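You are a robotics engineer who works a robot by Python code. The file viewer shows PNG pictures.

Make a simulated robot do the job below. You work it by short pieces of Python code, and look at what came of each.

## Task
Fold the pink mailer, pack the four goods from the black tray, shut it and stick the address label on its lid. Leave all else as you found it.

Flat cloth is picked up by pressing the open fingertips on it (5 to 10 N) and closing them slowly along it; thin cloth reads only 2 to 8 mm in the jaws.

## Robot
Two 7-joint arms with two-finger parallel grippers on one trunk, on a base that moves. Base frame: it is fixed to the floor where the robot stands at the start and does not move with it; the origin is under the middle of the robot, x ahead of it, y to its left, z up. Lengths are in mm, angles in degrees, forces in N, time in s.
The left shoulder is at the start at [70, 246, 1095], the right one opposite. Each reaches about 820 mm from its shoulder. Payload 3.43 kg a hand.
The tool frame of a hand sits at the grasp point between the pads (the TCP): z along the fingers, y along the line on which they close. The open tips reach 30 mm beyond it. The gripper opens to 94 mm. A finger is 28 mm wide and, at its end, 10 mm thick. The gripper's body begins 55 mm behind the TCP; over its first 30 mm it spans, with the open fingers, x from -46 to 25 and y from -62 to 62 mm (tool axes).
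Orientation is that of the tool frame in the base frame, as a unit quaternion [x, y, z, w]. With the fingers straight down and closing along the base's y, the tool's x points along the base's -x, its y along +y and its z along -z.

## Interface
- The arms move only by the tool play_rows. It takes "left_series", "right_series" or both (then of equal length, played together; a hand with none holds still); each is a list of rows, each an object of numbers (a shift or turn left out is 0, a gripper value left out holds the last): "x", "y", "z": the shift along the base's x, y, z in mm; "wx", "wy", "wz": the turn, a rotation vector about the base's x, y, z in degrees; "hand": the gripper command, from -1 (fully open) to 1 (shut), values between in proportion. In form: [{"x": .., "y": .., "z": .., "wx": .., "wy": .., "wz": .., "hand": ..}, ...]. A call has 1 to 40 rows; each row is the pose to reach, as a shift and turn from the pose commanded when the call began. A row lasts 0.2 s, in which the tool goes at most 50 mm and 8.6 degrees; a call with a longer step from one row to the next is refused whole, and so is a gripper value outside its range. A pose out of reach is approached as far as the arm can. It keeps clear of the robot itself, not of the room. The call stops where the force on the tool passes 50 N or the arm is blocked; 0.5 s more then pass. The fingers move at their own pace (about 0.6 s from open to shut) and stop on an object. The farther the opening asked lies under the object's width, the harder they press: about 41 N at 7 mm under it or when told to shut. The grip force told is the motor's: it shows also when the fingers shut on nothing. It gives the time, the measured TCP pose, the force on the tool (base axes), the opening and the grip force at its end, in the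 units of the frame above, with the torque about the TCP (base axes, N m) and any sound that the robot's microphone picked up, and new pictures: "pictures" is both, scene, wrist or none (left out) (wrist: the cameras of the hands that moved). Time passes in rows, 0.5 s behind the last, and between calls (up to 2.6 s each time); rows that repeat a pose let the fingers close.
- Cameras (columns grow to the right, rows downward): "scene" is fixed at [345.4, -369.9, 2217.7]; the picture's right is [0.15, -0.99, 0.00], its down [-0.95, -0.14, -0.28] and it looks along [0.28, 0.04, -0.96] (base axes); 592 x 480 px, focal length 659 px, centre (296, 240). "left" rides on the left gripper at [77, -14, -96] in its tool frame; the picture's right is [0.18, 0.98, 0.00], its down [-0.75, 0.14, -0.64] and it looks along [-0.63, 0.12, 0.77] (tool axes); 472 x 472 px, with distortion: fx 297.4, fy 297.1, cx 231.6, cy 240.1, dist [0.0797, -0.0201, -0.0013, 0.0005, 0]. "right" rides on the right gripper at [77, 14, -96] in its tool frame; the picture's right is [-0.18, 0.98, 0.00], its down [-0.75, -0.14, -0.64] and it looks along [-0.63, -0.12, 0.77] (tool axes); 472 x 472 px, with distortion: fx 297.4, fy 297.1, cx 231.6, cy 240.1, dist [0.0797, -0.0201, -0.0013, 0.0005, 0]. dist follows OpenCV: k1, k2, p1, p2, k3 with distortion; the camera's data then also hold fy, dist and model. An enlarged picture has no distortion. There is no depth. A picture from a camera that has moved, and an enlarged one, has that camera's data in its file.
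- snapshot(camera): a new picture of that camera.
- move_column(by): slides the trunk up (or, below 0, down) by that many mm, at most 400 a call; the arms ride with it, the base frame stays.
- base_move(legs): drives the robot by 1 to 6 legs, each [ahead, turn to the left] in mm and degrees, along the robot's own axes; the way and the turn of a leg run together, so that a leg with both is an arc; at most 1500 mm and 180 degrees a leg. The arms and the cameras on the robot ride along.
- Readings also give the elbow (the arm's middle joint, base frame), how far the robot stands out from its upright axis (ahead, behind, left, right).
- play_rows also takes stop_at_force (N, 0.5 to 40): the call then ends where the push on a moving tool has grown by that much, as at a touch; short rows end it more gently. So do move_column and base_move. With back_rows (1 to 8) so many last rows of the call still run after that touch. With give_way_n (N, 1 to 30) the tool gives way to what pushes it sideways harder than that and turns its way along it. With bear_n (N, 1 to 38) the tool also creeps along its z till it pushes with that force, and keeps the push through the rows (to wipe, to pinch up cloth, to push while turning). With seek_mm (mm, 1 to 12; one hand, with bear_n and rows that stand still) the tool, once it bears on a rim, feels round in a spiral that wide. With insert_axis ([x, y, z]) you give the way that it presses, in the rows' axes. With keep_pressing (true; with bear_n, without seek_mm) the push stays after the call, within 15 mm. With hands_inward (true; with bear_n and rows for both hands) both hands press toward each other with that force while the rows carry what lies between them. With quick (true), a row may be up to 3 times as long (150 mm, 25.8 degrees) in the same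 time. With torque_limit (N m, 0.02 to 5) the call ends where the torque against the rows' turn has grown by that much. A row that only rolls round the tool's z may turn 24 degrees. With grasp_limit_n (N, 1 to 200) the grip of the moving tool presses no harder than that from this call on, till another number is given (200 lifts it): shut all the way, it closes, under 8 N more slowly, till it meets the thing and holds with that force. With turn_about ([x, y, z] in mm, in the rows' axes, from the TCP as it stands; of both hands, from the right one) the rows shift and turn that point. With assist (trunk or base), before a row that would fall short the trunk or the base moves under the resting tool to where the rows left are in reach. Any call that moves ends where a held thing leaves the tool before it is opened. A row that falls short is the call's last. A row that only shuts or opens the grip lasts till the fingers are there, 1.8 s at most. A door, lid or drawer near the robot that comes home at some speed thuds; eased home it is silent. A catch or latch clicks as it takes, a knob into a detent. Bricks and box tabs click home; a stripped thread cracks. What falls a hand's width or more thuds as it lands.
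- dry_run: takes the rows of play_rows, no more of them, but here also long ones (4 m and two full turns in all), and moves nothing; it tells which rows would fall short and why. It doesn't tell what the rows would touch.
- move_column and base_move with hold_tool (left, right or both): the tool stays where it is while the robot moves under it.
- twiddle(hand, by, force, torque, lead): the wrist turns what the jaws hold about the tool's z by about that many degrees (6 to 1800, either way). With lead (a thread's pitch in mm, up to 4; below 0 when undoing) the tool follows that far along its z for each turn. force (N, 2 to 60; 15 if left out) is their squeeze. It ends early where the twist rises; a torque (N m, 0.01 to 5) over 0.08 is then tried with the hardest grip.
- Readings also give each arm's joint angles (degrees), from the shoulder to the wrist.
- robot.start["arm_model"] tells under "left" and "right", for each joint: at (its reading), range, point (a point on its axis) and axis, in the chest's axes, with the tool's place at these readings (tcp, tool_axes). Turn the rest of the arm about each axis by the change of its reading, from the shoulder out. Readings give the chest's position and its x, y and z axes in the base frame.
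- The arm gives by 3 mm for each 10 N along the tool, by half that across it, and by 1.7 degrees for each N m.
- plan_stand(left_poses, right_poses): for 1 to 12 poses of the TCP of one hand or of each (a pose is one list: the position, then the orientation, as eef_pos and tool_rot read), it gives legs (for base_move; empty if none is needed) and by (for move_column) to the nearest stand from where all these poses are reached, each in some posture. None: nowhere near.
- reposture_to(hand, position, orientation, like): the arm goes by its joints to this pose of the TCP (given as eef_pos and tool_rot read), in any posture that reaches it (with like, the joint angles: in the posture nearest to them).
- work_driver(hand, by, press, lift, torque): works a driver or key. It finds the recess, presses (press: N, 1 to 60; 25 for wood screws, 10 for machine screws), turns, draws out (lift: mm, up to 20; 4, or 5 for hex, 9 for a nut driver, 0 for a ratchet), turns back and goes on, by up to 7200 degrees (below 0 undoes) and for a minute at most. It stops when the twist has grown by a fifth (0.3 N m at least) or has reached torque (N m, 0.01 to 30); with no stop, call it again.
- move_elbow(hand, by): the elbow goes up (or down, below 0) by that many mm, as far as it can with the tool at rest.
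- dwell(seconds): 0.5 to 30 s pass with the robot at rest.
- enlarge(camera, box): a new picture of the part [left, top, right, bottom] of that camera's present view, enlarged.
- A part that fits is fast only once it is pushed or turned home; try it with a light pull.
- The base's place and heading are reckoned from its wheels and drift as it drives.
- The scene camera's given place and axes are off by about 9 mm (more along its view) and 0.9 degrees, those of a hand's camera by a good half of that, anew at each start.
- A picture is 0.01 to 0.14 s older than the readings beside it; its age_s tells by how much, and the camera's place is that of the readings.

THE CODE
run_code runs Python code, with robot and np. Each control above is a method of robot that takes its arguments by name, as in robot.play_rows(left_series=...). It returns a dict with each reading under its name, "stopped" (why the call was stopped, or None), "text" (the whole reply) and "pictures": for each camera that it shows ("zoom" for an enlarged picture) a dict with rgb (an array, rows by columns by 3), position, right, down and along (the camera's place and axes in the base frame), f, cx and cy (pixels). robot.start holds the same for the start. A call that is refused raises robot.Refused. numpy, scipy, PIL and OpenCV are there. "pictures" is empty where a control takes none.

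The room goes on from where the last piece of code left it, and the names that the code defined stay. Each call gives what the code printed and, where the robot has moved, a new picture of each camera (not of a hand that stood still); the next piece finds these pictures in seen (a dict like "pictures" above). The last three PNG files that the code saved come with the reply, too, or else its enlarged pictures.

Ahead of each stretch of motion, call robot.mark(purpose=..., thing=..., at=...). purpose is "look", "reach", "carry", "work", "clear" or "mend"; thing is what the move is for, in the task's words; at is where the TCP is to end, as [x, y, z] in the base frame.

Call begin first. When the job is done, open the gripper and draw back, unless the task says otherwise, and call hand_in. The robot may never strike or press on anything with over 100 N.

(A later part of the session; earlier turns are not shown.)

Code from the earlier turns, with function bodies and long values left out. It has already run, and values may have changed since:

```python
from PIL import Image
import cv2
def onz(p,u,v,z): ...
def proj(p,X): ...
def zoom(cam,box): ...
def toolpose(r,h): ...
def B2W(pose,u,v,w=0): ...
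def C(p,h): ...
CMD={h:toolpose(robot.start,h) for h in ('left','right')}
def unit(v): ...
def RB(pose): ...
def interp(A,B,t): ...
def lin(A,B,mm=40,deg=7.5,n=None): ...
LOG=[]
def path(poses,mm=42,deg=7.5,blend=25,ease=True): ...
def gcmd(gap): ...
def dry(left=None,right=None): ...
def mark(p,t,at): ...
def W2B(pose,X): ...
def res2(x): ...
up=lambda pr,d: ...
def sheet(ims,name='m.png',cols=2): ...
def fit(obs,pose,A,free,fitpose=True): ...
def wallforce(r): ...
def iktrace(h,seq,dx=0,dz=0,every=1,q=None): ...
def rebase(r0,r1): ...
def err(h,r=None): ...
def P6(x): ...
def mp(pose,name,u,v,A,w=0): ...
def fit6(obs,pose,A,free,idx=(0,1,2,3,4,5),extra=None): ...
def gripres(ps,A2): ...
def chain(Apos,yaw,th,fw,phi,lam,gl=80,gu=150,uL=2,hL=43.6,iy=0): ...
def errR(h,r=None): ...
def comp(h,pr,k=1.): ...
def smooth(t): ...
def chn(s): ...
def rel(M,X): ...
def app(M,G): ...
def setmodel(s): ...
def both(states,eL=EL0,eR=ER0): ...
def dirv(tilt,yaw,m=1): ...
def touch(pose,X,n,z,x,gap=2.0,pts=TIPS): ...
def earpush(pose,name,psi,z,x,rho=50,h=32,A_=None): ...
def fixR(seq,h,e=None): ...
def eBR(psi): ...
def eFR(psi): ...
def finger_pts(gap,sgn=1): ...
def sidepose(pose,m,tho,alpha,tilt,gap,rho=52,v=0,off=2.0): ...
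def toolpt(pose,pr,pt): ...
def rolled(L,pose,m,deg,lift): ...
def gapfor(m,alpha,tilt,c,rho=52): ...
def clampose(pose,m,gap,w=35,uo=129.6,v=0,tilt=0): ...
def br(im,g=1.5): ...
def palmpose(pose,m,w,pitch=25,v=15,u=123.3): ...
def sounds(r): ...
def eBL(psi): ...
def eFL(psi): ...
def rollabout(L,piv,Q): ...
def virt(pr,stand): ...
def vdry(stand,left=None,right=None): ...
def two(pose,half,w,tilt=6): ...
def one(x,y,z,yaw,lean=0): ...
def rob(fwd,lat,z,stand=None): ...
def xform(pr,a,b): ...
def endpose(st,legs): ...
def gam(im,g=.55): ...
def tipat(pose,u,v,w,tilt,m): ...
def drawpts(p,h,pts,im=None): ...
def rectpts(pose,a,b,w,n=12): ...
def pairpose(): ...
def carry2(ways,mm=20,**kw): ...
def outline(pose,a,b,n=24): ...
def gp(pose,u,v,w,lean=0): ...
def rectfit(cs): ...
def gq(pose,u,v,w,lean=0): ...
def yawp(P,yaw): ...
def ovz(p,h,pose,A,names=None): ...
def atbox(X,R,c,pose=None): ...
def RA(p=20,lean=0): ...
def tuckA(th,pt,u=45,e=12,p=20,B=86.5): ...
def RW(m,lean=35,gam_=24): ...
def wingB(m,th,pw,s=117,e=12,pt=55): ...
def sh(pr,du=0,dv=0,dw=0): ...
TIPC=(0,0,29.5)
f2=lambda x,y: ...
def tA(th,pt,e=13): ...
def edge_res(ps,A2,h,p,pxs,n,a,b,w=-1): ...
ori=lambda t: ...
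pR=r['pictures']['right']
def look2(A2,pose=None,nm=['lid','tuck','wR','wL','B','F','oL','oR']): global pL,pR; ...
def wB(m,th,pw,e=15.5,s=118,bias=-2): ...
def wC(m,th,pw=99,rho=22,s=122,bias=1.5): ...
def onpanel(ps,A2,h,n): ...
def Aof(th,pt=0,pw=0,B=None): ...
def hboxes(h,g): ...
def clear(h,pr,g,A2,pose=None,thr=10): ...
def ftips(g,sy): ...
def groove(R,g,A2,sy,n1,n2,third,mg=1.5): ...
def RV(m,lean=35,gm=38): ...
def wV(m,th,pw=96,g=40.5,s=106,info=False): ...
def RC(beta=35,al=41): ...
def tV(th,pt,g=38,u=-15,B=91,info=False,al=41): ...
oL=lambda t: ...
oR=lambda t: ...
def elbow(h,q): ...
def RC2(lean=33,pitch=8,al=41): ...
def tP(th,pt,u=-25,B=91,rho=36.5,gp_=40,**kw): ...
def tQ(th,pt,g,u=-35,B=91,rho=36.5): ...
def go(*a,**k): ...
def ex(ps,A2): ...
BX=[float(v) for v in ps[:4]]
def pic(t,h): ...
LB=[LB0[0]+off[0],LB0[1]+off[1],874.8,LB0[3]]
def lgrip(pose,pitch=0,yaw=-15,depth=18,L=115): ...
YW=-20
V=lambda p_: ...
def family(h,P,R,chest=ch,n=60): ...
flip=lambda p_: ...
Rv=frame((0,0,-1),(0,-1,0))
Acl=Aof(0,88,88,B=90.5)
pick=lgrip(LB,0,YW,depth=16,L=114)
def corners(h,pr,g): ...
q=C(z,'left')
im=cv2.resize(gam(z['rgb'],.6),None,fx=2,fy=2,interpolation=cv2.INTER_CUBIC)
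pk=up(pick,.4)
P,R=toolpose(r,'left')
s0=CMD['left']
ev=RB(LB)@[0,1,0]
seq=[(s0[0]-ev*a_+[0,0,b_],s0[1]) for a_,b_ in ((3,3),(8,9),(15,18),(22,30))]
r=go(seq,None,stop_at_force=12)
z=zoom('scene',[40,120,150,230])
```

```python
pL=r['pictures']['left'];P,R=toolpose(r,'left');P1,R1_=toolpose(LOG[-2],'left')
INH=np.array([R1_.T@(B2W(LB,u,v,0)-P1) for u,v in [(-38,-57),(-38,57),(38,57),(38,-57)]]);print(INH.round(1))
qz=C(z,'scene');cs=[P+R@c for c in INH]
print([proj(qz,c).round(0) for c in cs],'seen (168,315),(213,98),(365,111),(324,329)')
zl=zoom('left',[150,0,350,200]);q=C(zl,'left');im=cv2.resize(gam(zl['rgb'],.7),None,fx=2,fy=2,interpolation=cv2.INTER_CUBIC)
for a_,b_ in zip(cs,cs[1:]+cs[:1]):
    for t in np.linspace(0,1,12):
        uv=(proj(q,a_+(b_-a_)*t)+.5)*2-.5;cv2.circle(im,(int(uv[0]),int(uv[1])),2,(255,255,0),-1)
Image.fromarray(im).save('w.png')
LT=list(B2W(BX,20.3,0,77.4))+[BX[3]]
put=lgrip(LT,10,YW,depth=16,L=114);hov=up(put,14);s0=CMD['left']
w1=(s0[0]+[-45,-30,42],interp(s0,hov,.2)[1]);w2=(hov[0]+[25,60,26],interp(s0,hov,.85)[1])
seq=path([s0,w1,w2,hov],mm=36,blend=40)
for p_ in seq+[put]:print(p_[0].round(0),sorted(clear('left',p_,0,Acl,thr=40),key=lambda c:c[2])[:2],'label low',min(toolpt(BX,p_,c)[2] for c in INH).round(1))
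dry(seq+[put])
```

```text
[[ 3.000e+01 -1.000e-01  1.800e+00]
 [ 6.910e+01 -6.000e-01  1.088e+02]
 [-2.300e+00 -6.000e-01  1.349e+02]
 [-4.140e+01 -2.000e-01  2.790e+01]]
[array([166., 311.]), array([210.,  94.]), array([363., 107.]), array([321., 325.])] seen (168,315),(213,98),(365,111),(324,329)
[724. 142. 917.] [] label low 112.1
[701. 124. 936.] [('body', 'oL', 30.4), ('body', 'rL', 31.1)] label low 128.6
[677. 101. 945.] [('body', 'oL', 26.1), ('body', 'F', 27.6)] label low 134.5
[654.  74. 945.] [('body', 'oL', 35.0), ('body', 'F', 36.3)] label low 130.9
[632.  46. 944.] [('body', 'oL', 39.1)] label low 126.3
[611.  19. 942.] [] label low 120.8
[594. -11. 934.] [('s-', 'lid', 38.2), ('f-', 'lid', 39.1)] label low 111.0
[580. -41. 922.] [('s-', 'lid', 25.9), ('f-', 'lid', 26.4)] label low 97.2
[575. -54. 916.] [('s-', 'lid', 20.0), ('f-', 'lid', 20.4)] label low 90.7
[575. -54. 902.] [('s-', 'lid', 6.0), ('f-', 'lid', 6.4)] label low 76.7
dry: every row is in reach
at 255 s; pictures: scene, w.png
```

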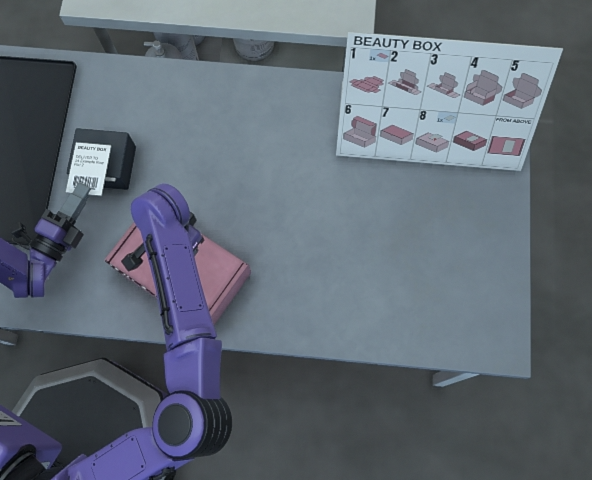

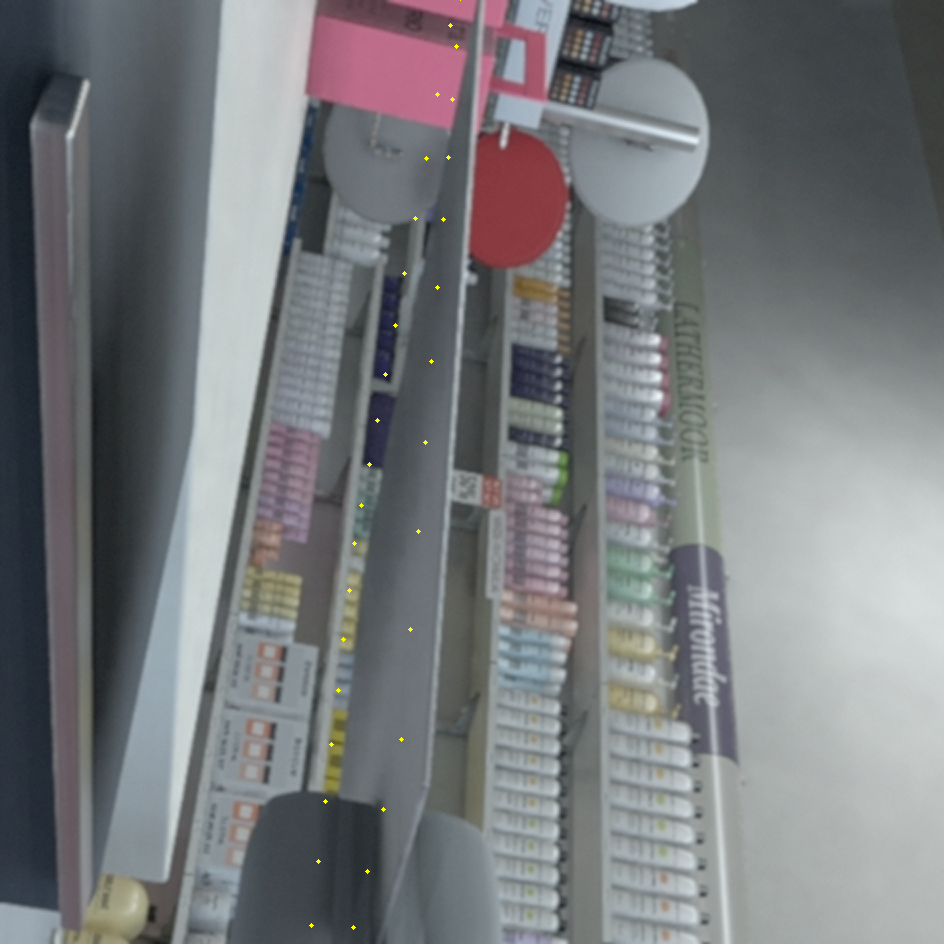

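```python
mark('carry','address label',put[0])
r=go(seq,None);sounds(r)
look2(Acl,nm=['lid','F','B','oL','oR'])
P,R=toolpose(r,'left');print([toolpt(BX,(P,R),c).round(1) for c in INH])
Image.fromarray(cv2.resize(drawpts(pR,'right',outline(LT,38,57)+[P+R@(a_+(b_-a_)*t) for a_,b_ in zip(INH,np.roll(INH,-1,0)) for t in np.linspace(0,1,7)]),None,fx=2,fy=2)).save('r.png')
```

```text
t 257.9 stopped: None
  left P [574.3 -53.9 916.7] err [-0.4  0.4  0.5] 0.6 F [-0.3, 0.7, -0.6] M [0.01, 0.01, -0.01] gap 0.0 38.0 q [114.7, -14.5, 48.8, 109.0, -136.7, -94.0, 81.5]
  right P [ 644.  -106.  1007.9] err [1.  2.4 3. ] 0.1 F [0.0, 0.3, -0.1] M [-0.01, 0.0, 0.01] gap 30.2 0.0 q [118.9, 34.9, 65.9, 87.5, -34.1, -102.7, 82.8]
  extra {"left joints allow a turn about the tool's z of": [20.0, -130.0]}
[]
left tip [ 19.9 -40.  109.1] push [0.5 0.6 0.6]
right tip [ 27.1  17.8 175.4] push [0.3 0.1 0.1]
[array([-17.6, -55.8, 111.6]), array([-18.5,  56.5,  92.2]), array([57.5, 57.1, 92.3]), array([ 58.4, -55.2, 111.6])]
at 258 s; pictures: scene, left, w.png, r.png
```

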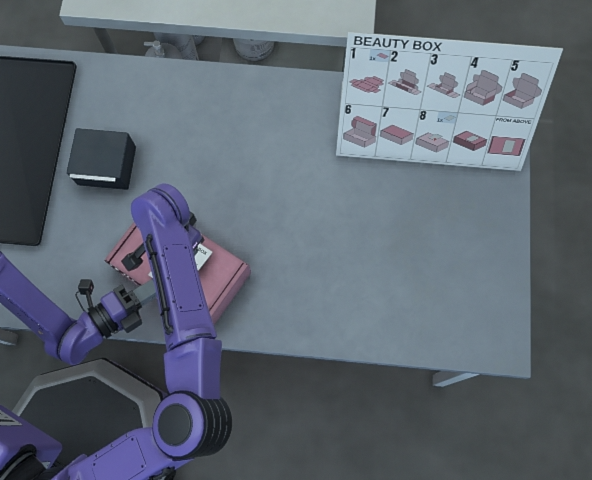

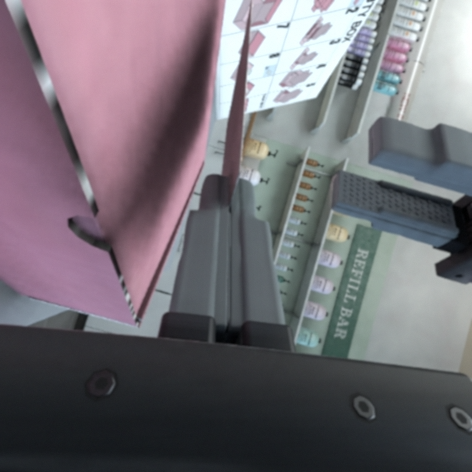

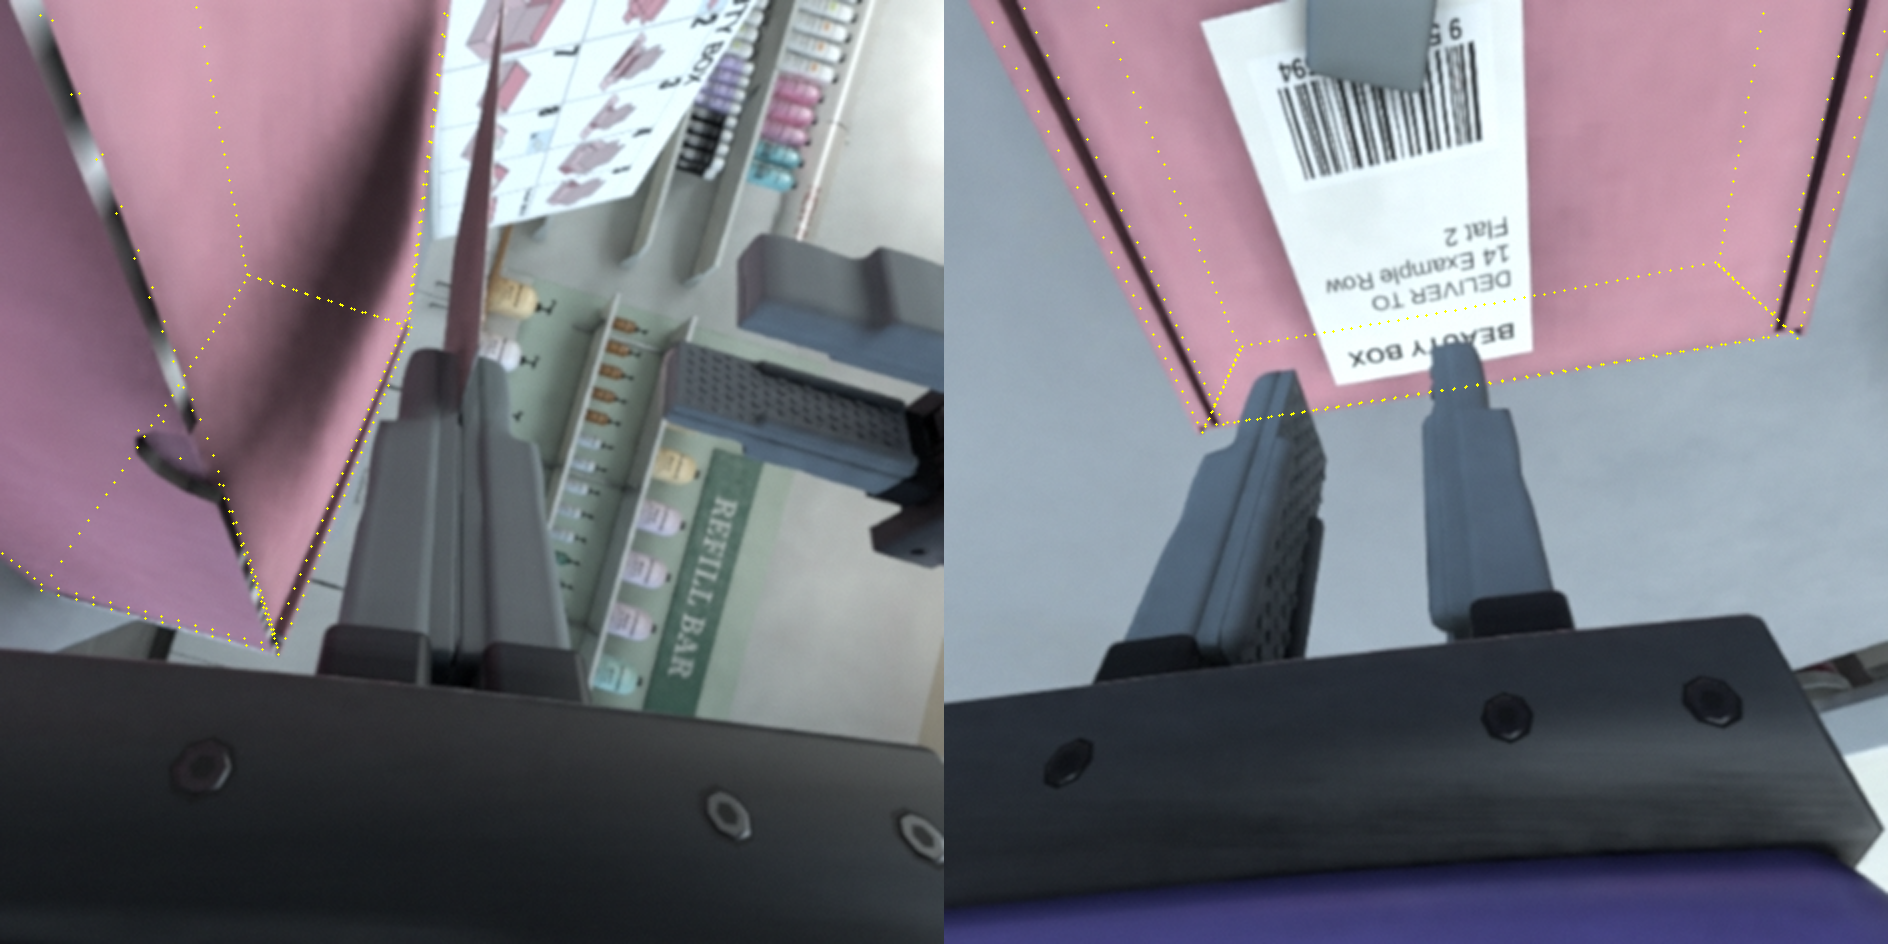

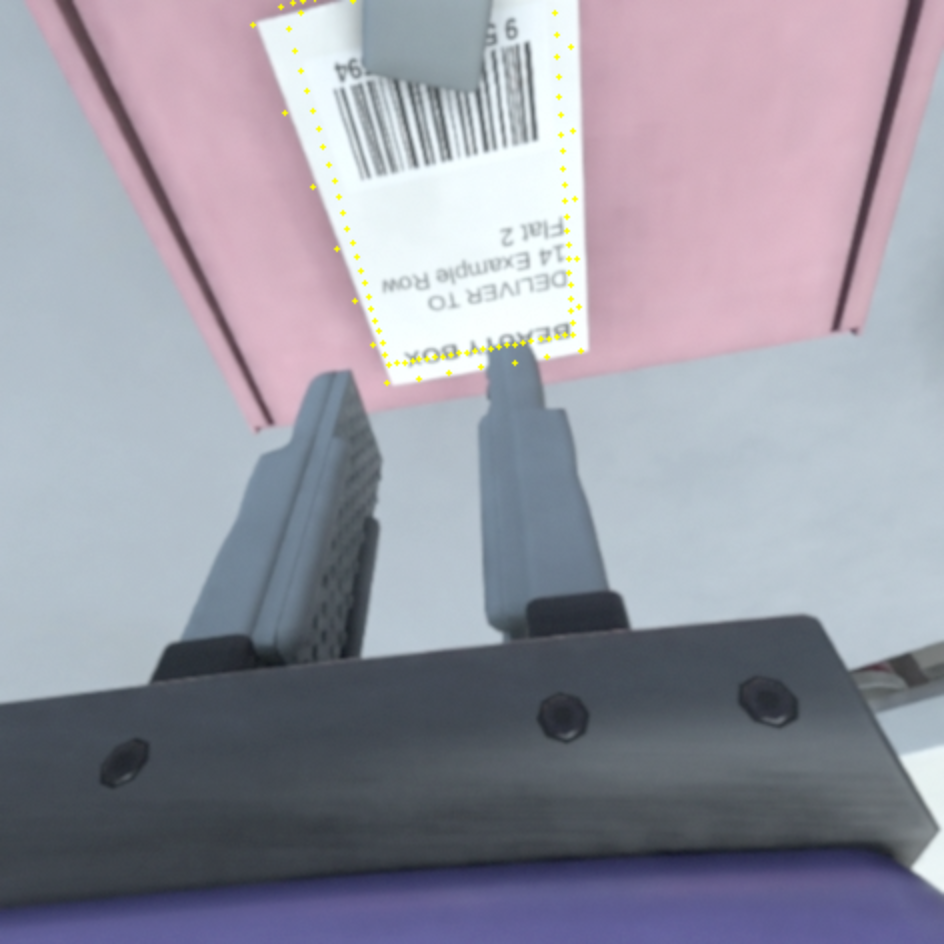

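```python
s0=CMD['left'];Ld=sh(s0,1.5,0,-15.5)
Rh=atbox((22,61,86),Rv,TIPC)
pr_=path([CMD['right'],sh(Rh,0,0,30),Rh],mm=30,blend=20);n=len(pr_)
pl=lin(s0,Ld,n=3)+[Ld]*(n-3)
mark('carry','address label',Ld[0])
r=go(pl,pr_,pictures='none');sounds(r)
for h in CMD:print(h,toolpt(BX,toolpose(r,h),TIPC).round(1))
mark('work','address label',up(Rh,-9)[0])
r=go(None,[up(CMD['right'],-6)]*3,bear_n=4,keep_pressing=True);sounds(r)
look2(Acl,nm=['F','B'])
```

```text
t 259.3 stopped: None
  left P [575.2 -54.7 901.1] err [1.1 1.  0.4] 0.6 F [0.5, -0.6, 0.2] M [-0.03, -0.02, 0.0] gap 0.0 38.0 q [108.8, -13.0, 48.7, 107.1, -140.0, -96.0, 79.6]
  right P [ 686.5 -118.7  921.3] err [1.4 1.2 2.8] 0.4 F [-0.9, -0.1, -0.6] M [-0.04, 0.03, 0.01] gap 30.2 0.1 q [106.8, 28.9, 65.4, 76.5, -43.3, -93.8, 74.8]
  extra {"left joints allow a turn about the tool's z of": [30.0, -120.0], "right joints allow a turn about the tool's z of": [150.0, -280.0]}
[]
left [ 20.3 -38.8  93.6]
right [20.3 61.6 88.8]
t 260.2 stopped: None
  left P [575.1 -54.4 901.2] err [1.  1.3 0.5] 0.6 F [0.2, -0.8, -0.2] M [-0.02, 0.03, -0.01] gap 0.0 38.1 q [108.8, -13.0, 48.7, 107.0, -140.0, -95.9, 79.6]
  right P [ 686.2 -116.6  911. ] err [-0.1  0.   1.3] 0.0 F [-0.6, 0.2, 4.5] M [0.04, 0.1, -0.02] gap 30.3 0.4 q [106.1, 28.8, 64.9, 76.4, -44.2, -92.4, 74.3]
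  extra {'left_mean force': [-0.11, 0.24, 0.09], 'right_mean force': [0.24, -0.23, 1.58], 'right_still pressing with': 4, "right joints allow a turn about the tool's z of": [150.0, -280.0]}
[]
left tip [ 20.  -39.   93.6] push [-0.6 -0.5  0.2]
right tip [18.5 60.5 78.5] push [-0.1  0.6 -4.5]
at 260 s; pictures: scene, right, left, w.png
```

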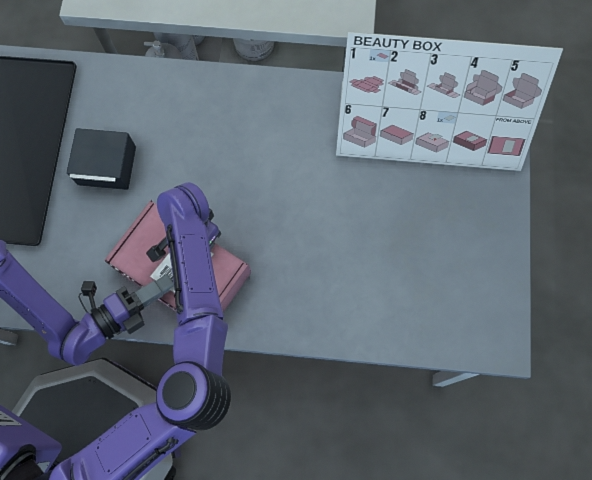

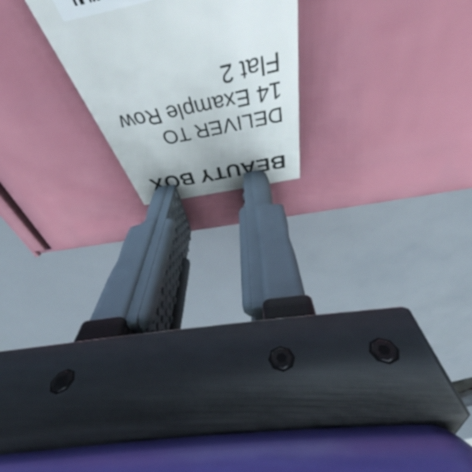

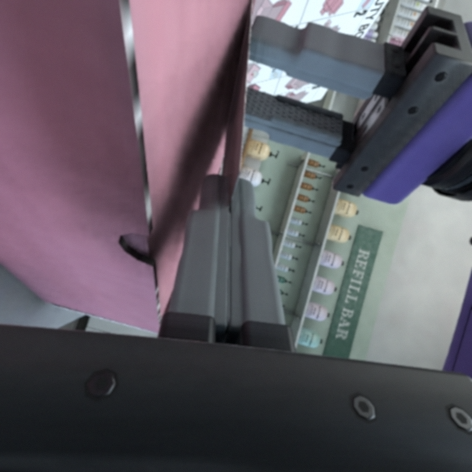

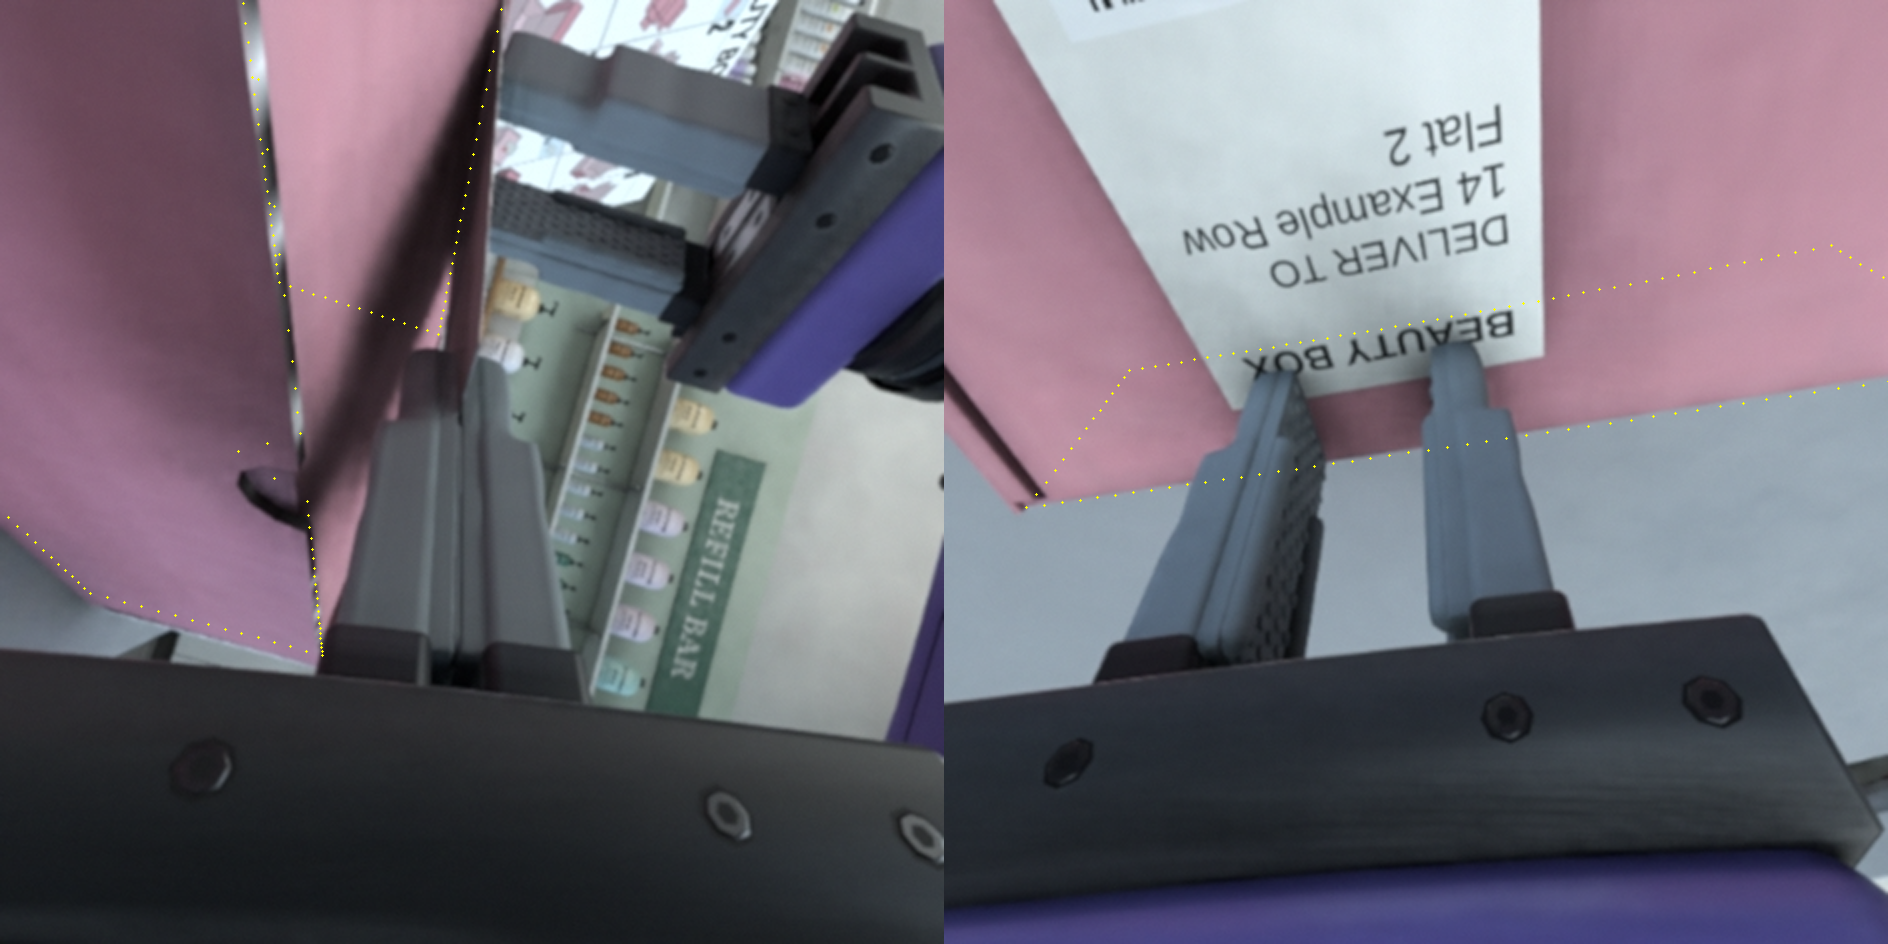

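```python
s0=CMD['left']
away=sh(s0,-45,-115,35)
seq=[up(s0,1.5),sh(s0,-2,-7,2),sh(s0,-5,-17,1.5),sh(s0,-9,-30,2),sh(s0,-19,-55,8),sh(s0,-34,-90,22),away]
mark('clear','address label',away[0])
r=go([seq[0]],None,gl=gcmd(7),pictures='none')
r=go(seq[1:],None,gl=[gcmd(7)]*4+[gcmd(40),gcmd(60)]);sounds(r)
look2(Acl,nm=['F','B'])
```

```text
t 261.8 stopped: None
  left P [575.6 -54.6 903.8] err [1.5 1.1 1.6] 0.6 F [0.5, 0.9, 0.1] M [0.0, -0.02, -0.03] gap 6.1 0.0 q [109.0, -13.0, 48.9, 107.1, -139.8, -95.8, 79.4]
  right P [ 686.2 -116.6  910.9] err [-0.1  0.   1.2] 0.1 F [-0.8, -0.4, 4.3] M [0.0, 0.09, -0.04] gap 30.3 0.0 q [106.2, 28.8, 64.8, 76.4, -44.1, -92.4, 74.3]
  extra {'right_still pressing with': 4, "left joints allow a turn about the tool's z of": [30.0, -120.0]}
t 263.5 stopped: None
  left P [490.   35.1 936.3] err [0.4 0.7 0.6] 0.3 F [0.3, 0.6, 0.0] M [-0.01, -0.01, 0.0] gap 60.1 0.1 q [108.0, -6.1, 56.9, 131.6, -125.0, -125.3, 88.9]
  right P [ 687.7 -117.1  912.3] err [ 1.4 -0.5  2.6] 0.2 F [0.8, -0.1, 4.2] M [-0.05, -0.06, -0.01] gap 30.2 0.1 q [106.3, 28.8, 64.8, 76.6, -44.2, -92.3, 74.3]
  extra {'right_still pressing with': 4, "left joints allow a turn about the tool's z of": [60.0, -130.0]}
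[]
left tip [ -24.  -154.4  128.6] push [ 0.7 -0.   0. ]
right tip [18.3 62.1 79.8] push [ 0.3 -0.8 -4.2]
at 264 s; pictures: scene, left, w.png
```

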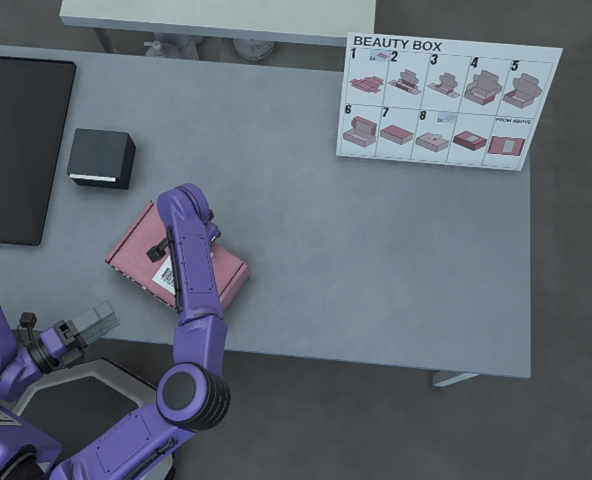

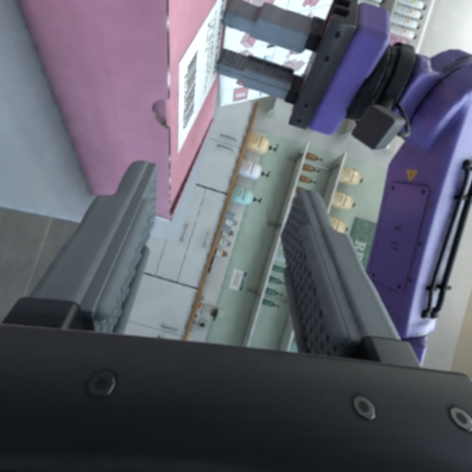

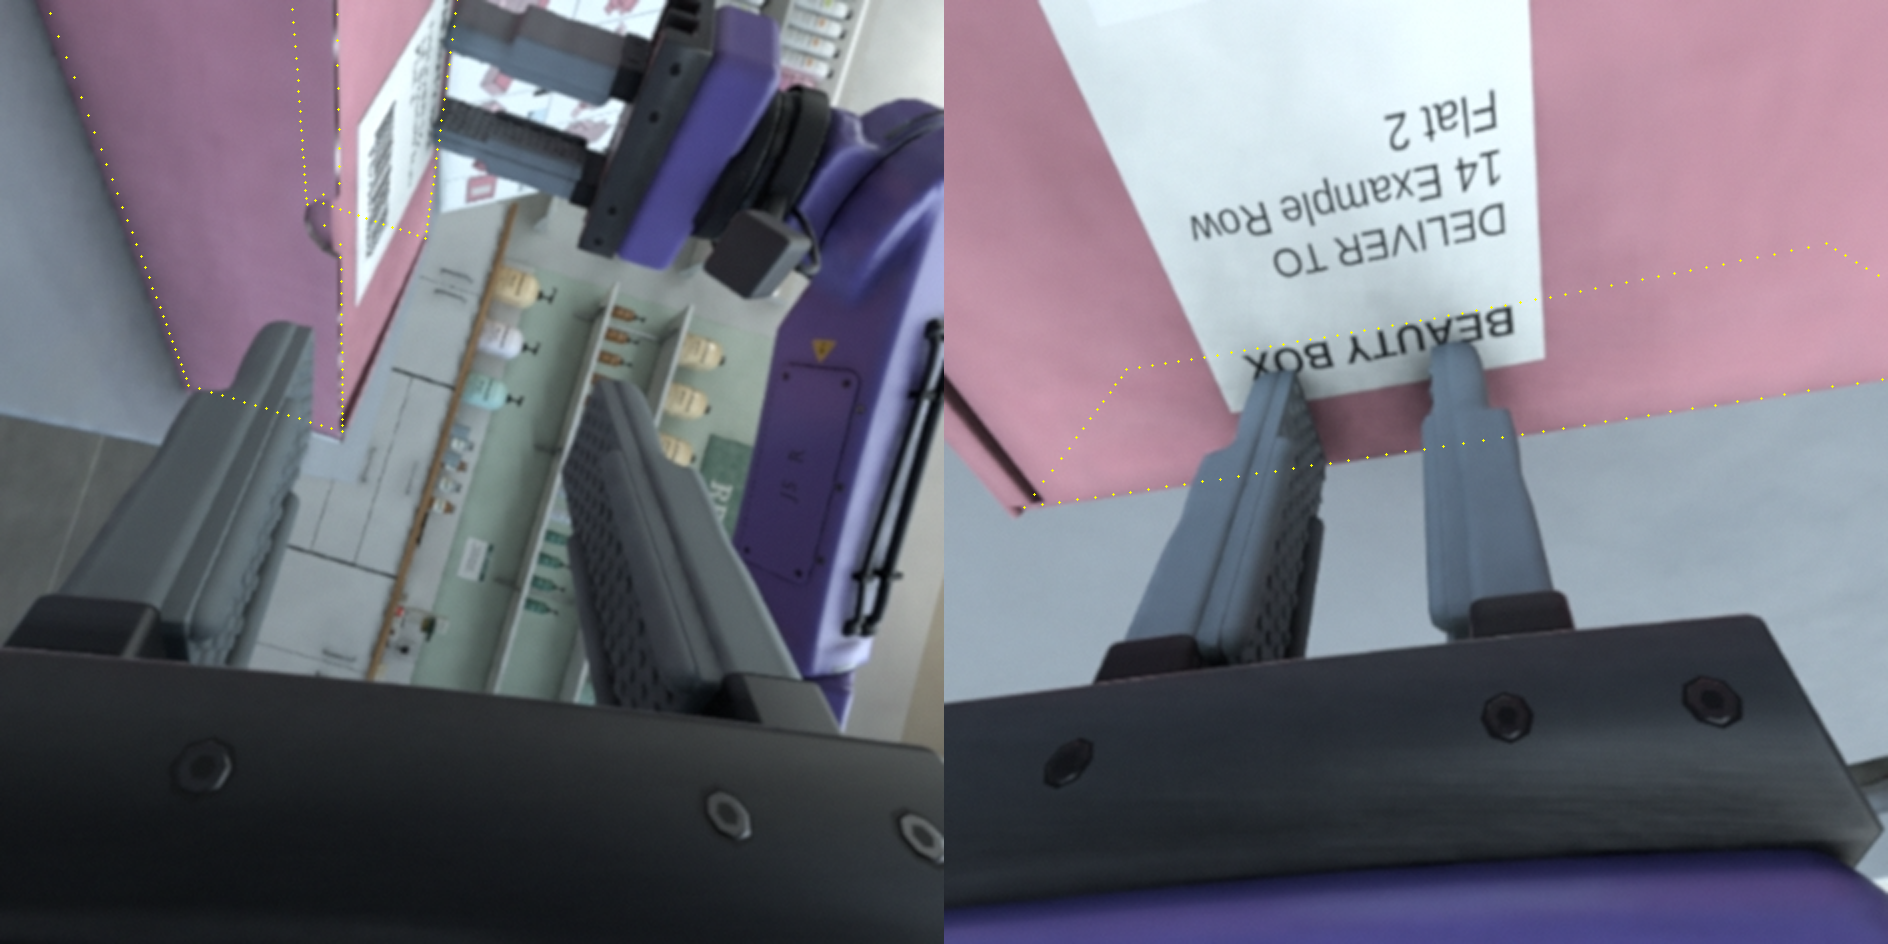

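```python
def dab(v,g,w0):
    s0=CMD['right'];tg=atbox((22,v,w0),Rv,TIPC)
    seq=[up(s0,7),(up(tg,6)[0]*.75+up(s0,7)[0]*.25,tg[1]),up(tg,1)]
    mark('work','address label',up(tg,-2)[0])
    go(None,seq,gr=[None,gcmd(g),gcmd(g)] if g else None,pictures='none')
    r=go(None,[up(CMD['right'],-3)]*5,bear_n=10,pictures='both');sounds(r)
    print('tip',toolpt(BX,toolpose(r,'right'),TIPC).round(1));return r
r=dab(40,None,78)
r=dab(0,4,77)
look2(Acl,nm=['F','B'])
```

```text
t 264.6 stopped: None
  left P [490.   35.  936.3] err [0.4 0.6 0.6] 0.5 F [-0.5, -0.6, 0.2] M [-0.01, 0.0, 0.0] gap 60.1 0.1 q [107.9, -6.1, 56.9, 131.5, -124.9, -125.6, 89.0]
  right P [ 666.4 -111.5  910.7] err [ 0.3 -0.6 -0.8] 0.1 F [0.1, 0.3, 0.7] M [0.01, -0.04, -0.01] gap 30.3 0.1 q [108.8, 32.1, 63.2, 83.8, -45.2, -90.5, 76.8]
  extra {"right joints allow a turn about the tool's z of": [150.0, -270.0]}
t 265.7 stopped: None
  left P [489.1  35.8 937. ] err [-0.5  1.4  1.3] 0.3 F [-0.4, 1.0, -0.8] M [-0.01, 0.0, 0.04] gap 60.1 0.1 q [108.0, -6.0, 56.9, 131.6, -125.0, -125.5, 89.0]
  right P [ 665.1 -112.2  910.8] err [-0.1 -0.3  3. ] 0.0 F [-0.6, -1.8, 10.1] M [-0.07, -0.1, 0.01] gap 30.3 0.0 q [108.8, 32.0, 62.9, 83.9, -45.6, -89.8, 76.6]
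  extra {'left_mean force': [-0.04, -0.12, -0.21], 'right_mean force': [-0.68, -1.36, 11.36], "right joints allow a turn about the tool's z of": [150.0, -270.0]}
[]
tip [23.6 39.8 78.3]
t 266.8 stopped: None
  left P [490.2  35.3 936.5] err [0.6 0.9 0.8] 0.3 F [0.4, -0.1, 0.8] M [0.01, 0.03, -0.01] gap 60.1 0.0 q [108.0, -6.0, 56.9, 131.6, -125.0, -125.5, 89.0]
  right P [629.4 -95.  908.6] err [-0.6 -1.3 -1.9] 0.3 F [2.9, -2.0, 3.4] M [-0.04, -0.11, -0.04] gap 4.3 0.3 q [112.9, 36.3, 60.4, 95.3, -47.1, -87.2, 81.1]
  extra {"right joints allow a turn about the tool's z of": [150.0, -290.0]}
t 267.9 stopped: None
  left P [490.2  35.2 936.8] err [0.6 0.8 1.1] 0.4 F [0.0, 0.1, 0.0] M [-0.02, -0.01, 0.0] gap 60.1 0.1 q [108.0, -6.0, 56.9, 131.6, -125.0, -125.5, 89.0]
  right P [628.9 -94.6 908.3] err [ 0.1 -0.5  2.7] 0.0 F [0.7, -3.5, 9.0] M [-0.16, -0.13, 0.05] gap 4.3 0.2 q [113.0, 35.9, 60.1, 95.2, -47.3, -87.1, 81.3]
  extra {'left_mean force': [-0.24, -0.1, -0.06], 'right_mean force': [0.57, -2.47, 10.78], "right joints allow a turn about the tool's z of": [150.0, -290.0]}
[]
tip [23.4 -0.4 75.8]
left tip [ -24.3 -154.3  129.1] push [0.1 0.  0. ]
right tip [23.4 -0.4 75.8] push [-2.9 -2.1 -9. ]
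at 268 s; pictures: scene, right, w.png
```

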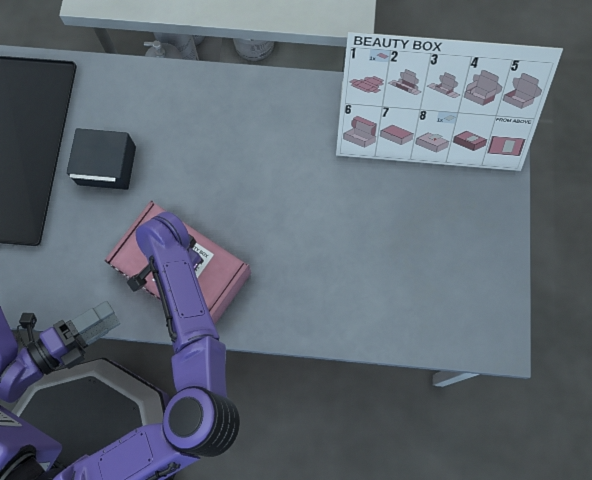

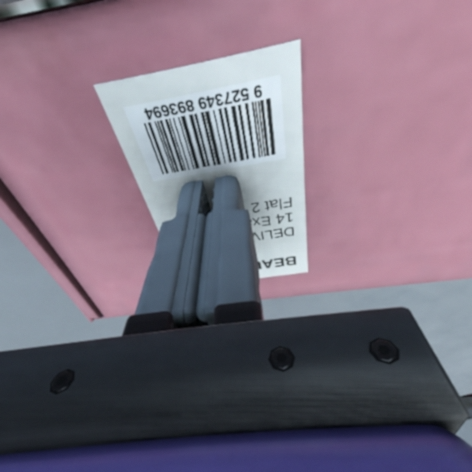

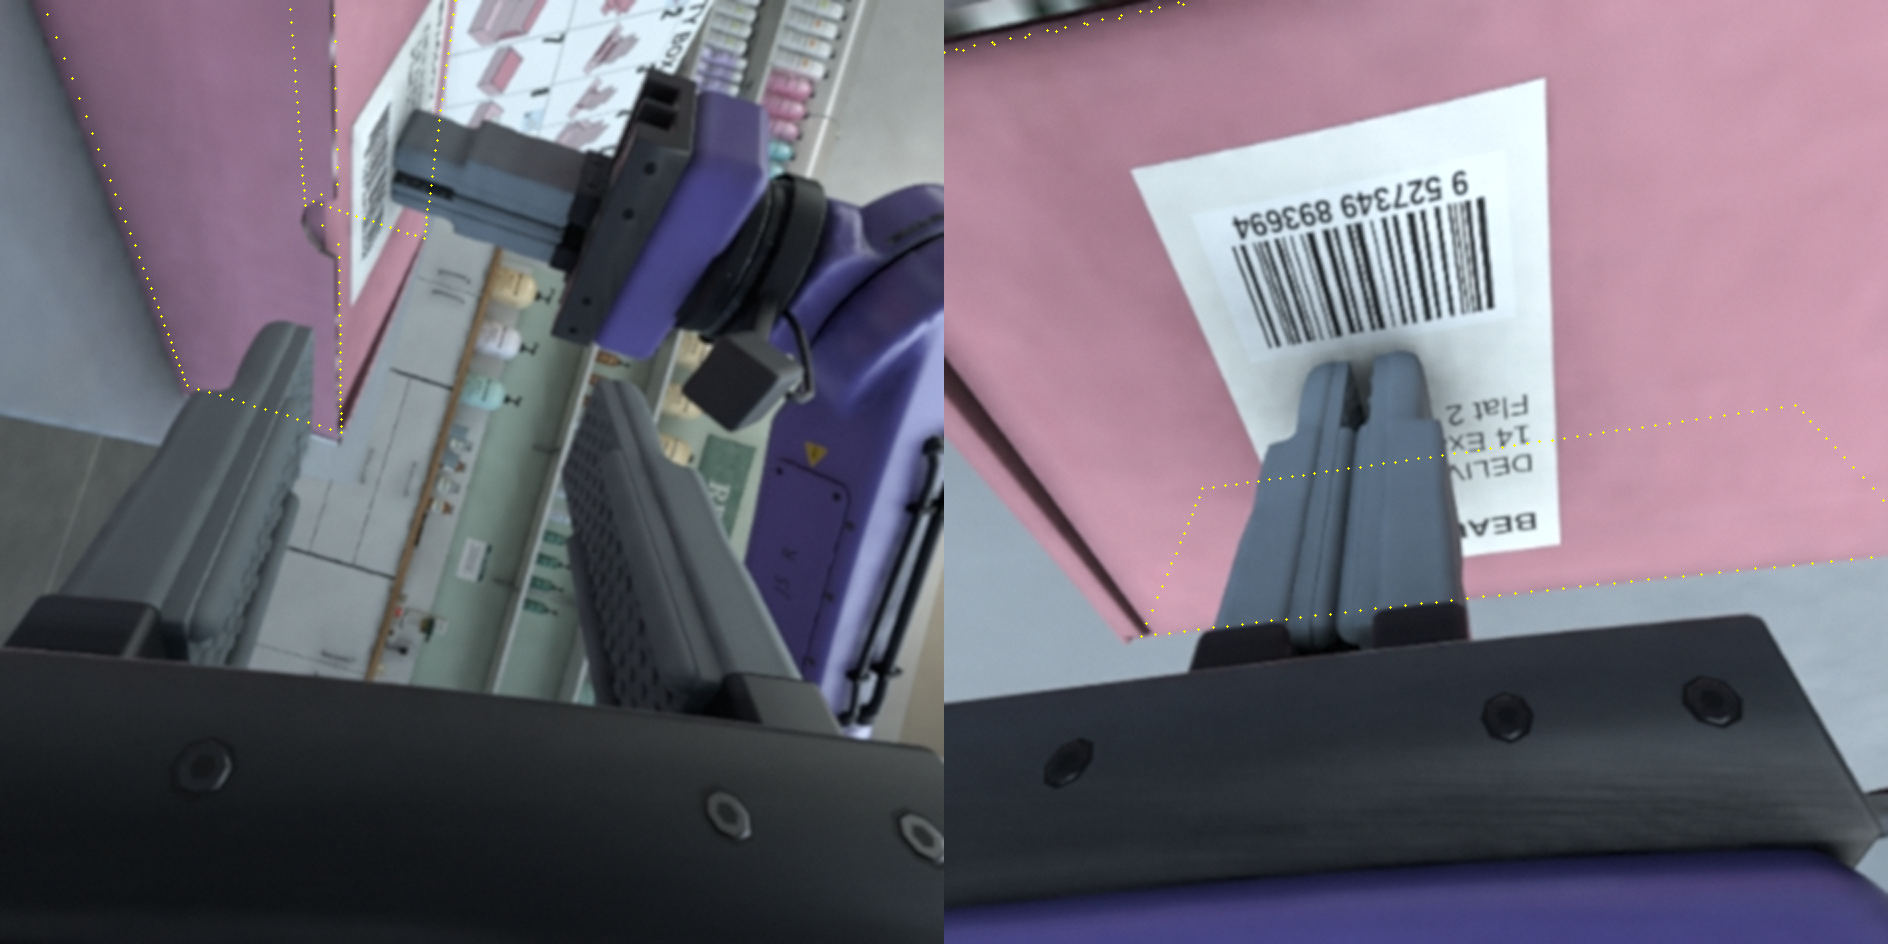

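```python
s0=CMD['right'];tg=atbox((21,-40,79),Rv,TIPC)
seq=[up(s0,11),(up(tg,7)[0]*.75+up(s0,11)[0]*.25,tg[1]),tg]
mark('work','address label',up(tg,-4)[0])
go(None,seq,gr=[gcmd(4),gcmd(36),gcmd(36)],pictures='none')
r=go(None,[up(CMD['right'],-5)]*5,bear_n=10,pictures='none');sounds(r);print('tip',toolpt(BX,toolpose(r,'right'),TIPC).round(1))
s0=CMD['right'];Rend=atbox((190,-40,215),Rv,TIPC)
seq=path([s0,up(s0,60),Rend],mm=40,blend=40)
mark('clear','mailer',Rend[0])
r=go([CMD['left']]*len(seq),seq,gl=-1,gr=[gcmd(36)]*2+[-1]);sounds(r)
zs=zoom('scene',[95,190,265,340])
```

```text
t 269.2 stopped: None
  left P [491.6  35.5 937.4] err [2.  1.1 1.7] 0.4 F [1.5, 0.3, -0.5] M [0.01, 0.01, -0.05] gap 60.1 0.0 q [108.1, -6.0, 56.9, 131.6, -125.0, -125.5, 89.0]
  right P [594.9 -74.4 910.3] err [ 0.6  1.2 -1.2] 0.5 F [-0.3, -0.5, -0.3] M [0.0, -0.02, -0.02] gap 36.5 0.0 q [117.0, 39.1, 57.9, 104.8, -47.5, -85.2, 85.6]
  extra {"right joints allow a turn about the tool's z of": [150.0, -300.0]}
t 270.3 stopped: None
  left P [489.8  35.9 936.7] err [0.2 1.5 1. ] 0.4 F [-0.9, -0.4, 0.0] M [-0.01, 0.03, 0.0] gap 60.1 0.0 q [108.0, -6.0, 56.9, 131.6, -125.0, -125.5, 89.0]
  right P [594.3 -74.8 908.6] err [ 0.  -0.1  3.1] 0.0 F [0.2, -0.5, 10.3] M [-0.21, -0.13, 0.0] gap 36.6 0.4 q [116.9, 38.9, 57.4, 104.8, -48.5, -84.1, 85.4]
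  extra {'left_mean force': [-0.32, -0.32, -0.11], 'right_mean force': [0.06, -1.12, 13.19], "right joints allow a turn about the tool's z of": [150.0, -300.0]}
[]
tip [ 20.2 -40.3  76.1]
t 272.4 stopped: None
  left P [490.2  35.6 936.6] err [0.6 1.2 0.9] 0.4 F [0.3, -0.5, -0.4] M [0.06, -0.05, 0.02] gap 93.9 0.1 q [107.8, -6.2, 56.7, 131.5, -125.0, -125.8, 89.3]
  right P [ 522.6 -230.2 1046.7] err [ 1.  -2.  -0.8] 0.6 F [-1.3, 0.2, 0.3] M [0.0, 0.03, 0.03] gap 94.0 0.1 q [138.3, 62.0, 53.2, 103.1, -30.5, -113.8, 76.4]
  extra {"left joints allow a turn about the tool's z of": [60.0, -130.0], "right joints allow a turn about the tool's z of": [170.0, -290.0]}
[]
at 272 s; pictures: scene, right, left, 619_zoom.png
```

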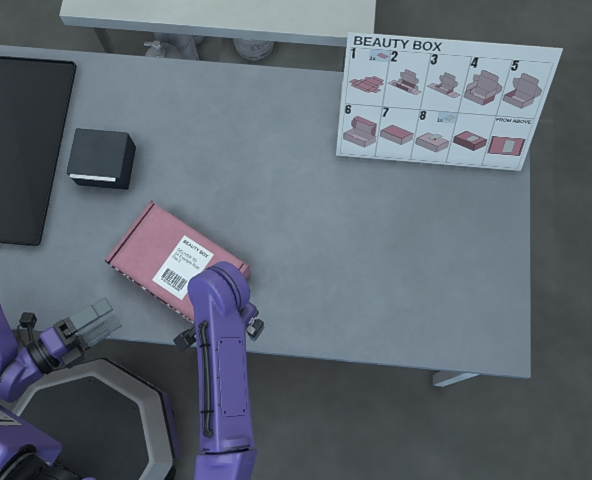

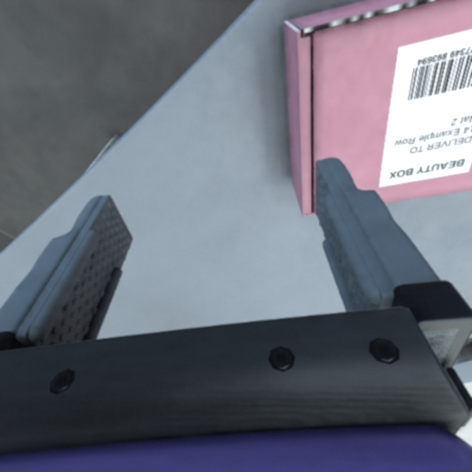

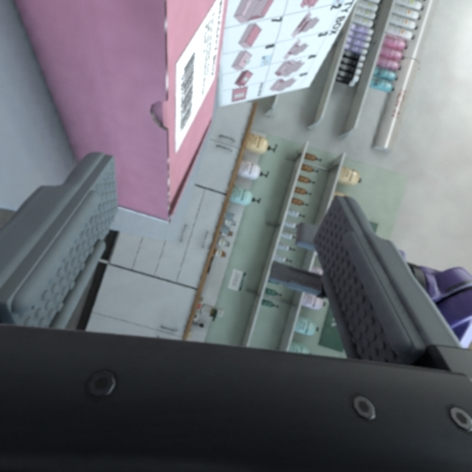

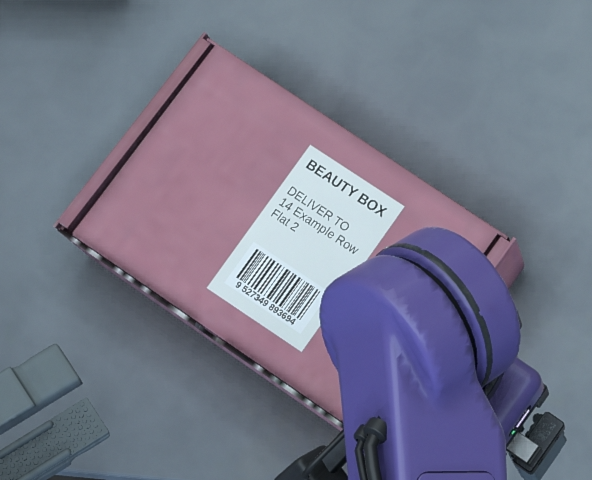

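```python
qz=C(zs,'scene');zt=880.5
bc=[onz(qz,*p_,zt) for p_ in [(56,228),(205,34),(515,238)]]
eu=unit(bc[2]-bc[1]);ev=unit(bc[1]-bc[0]);ctr=(bc[0]+bc[2])/2
lc=[onz(qz,*p_,zt-2) for p_ in [(207,288),(310,145),(404,206),(302,351)]]
print('box',np.linalg.norm(bc[2]-bc[1]).round(1),np.linalg.norm(bc[1]-bc[0]).round(1),'label corners',[(round((c-ctr)@eu,1),round((c-ctr)@ev,1)) for c in lc])
p0=robot.start['pictures']['scene']['rgb'];p1=robot.snapshot(camera='scene')['pictures']['scene']['rgb']
sheet([p0,p1,(p0//2+p1//2)],'s.png',cols=3)
z1=zoom('left',[120,0,300,230]);z2=zoom('right',[270,0,472,225])
sheet([z1['rgb'],z2['rgb']],'w.png')
print([ (x['clock'],x.get('heard')) for x in LOG if x.get('heard')])
```

```text
box 251.6 159.6 label corners [(np.float64(-20.6), np.float64(-56.9)), (np.float64(-22.6), np.float64(57.0)), (np.float64(52.9), np.float64(57.5)), (np.float64(54.7), np.float64(-56.1))]
[(89.7, 'click, click'), (130.3, 'click, click'), (160.5, 'thud')]
at 272 s; pictures: s.png, w.png
```

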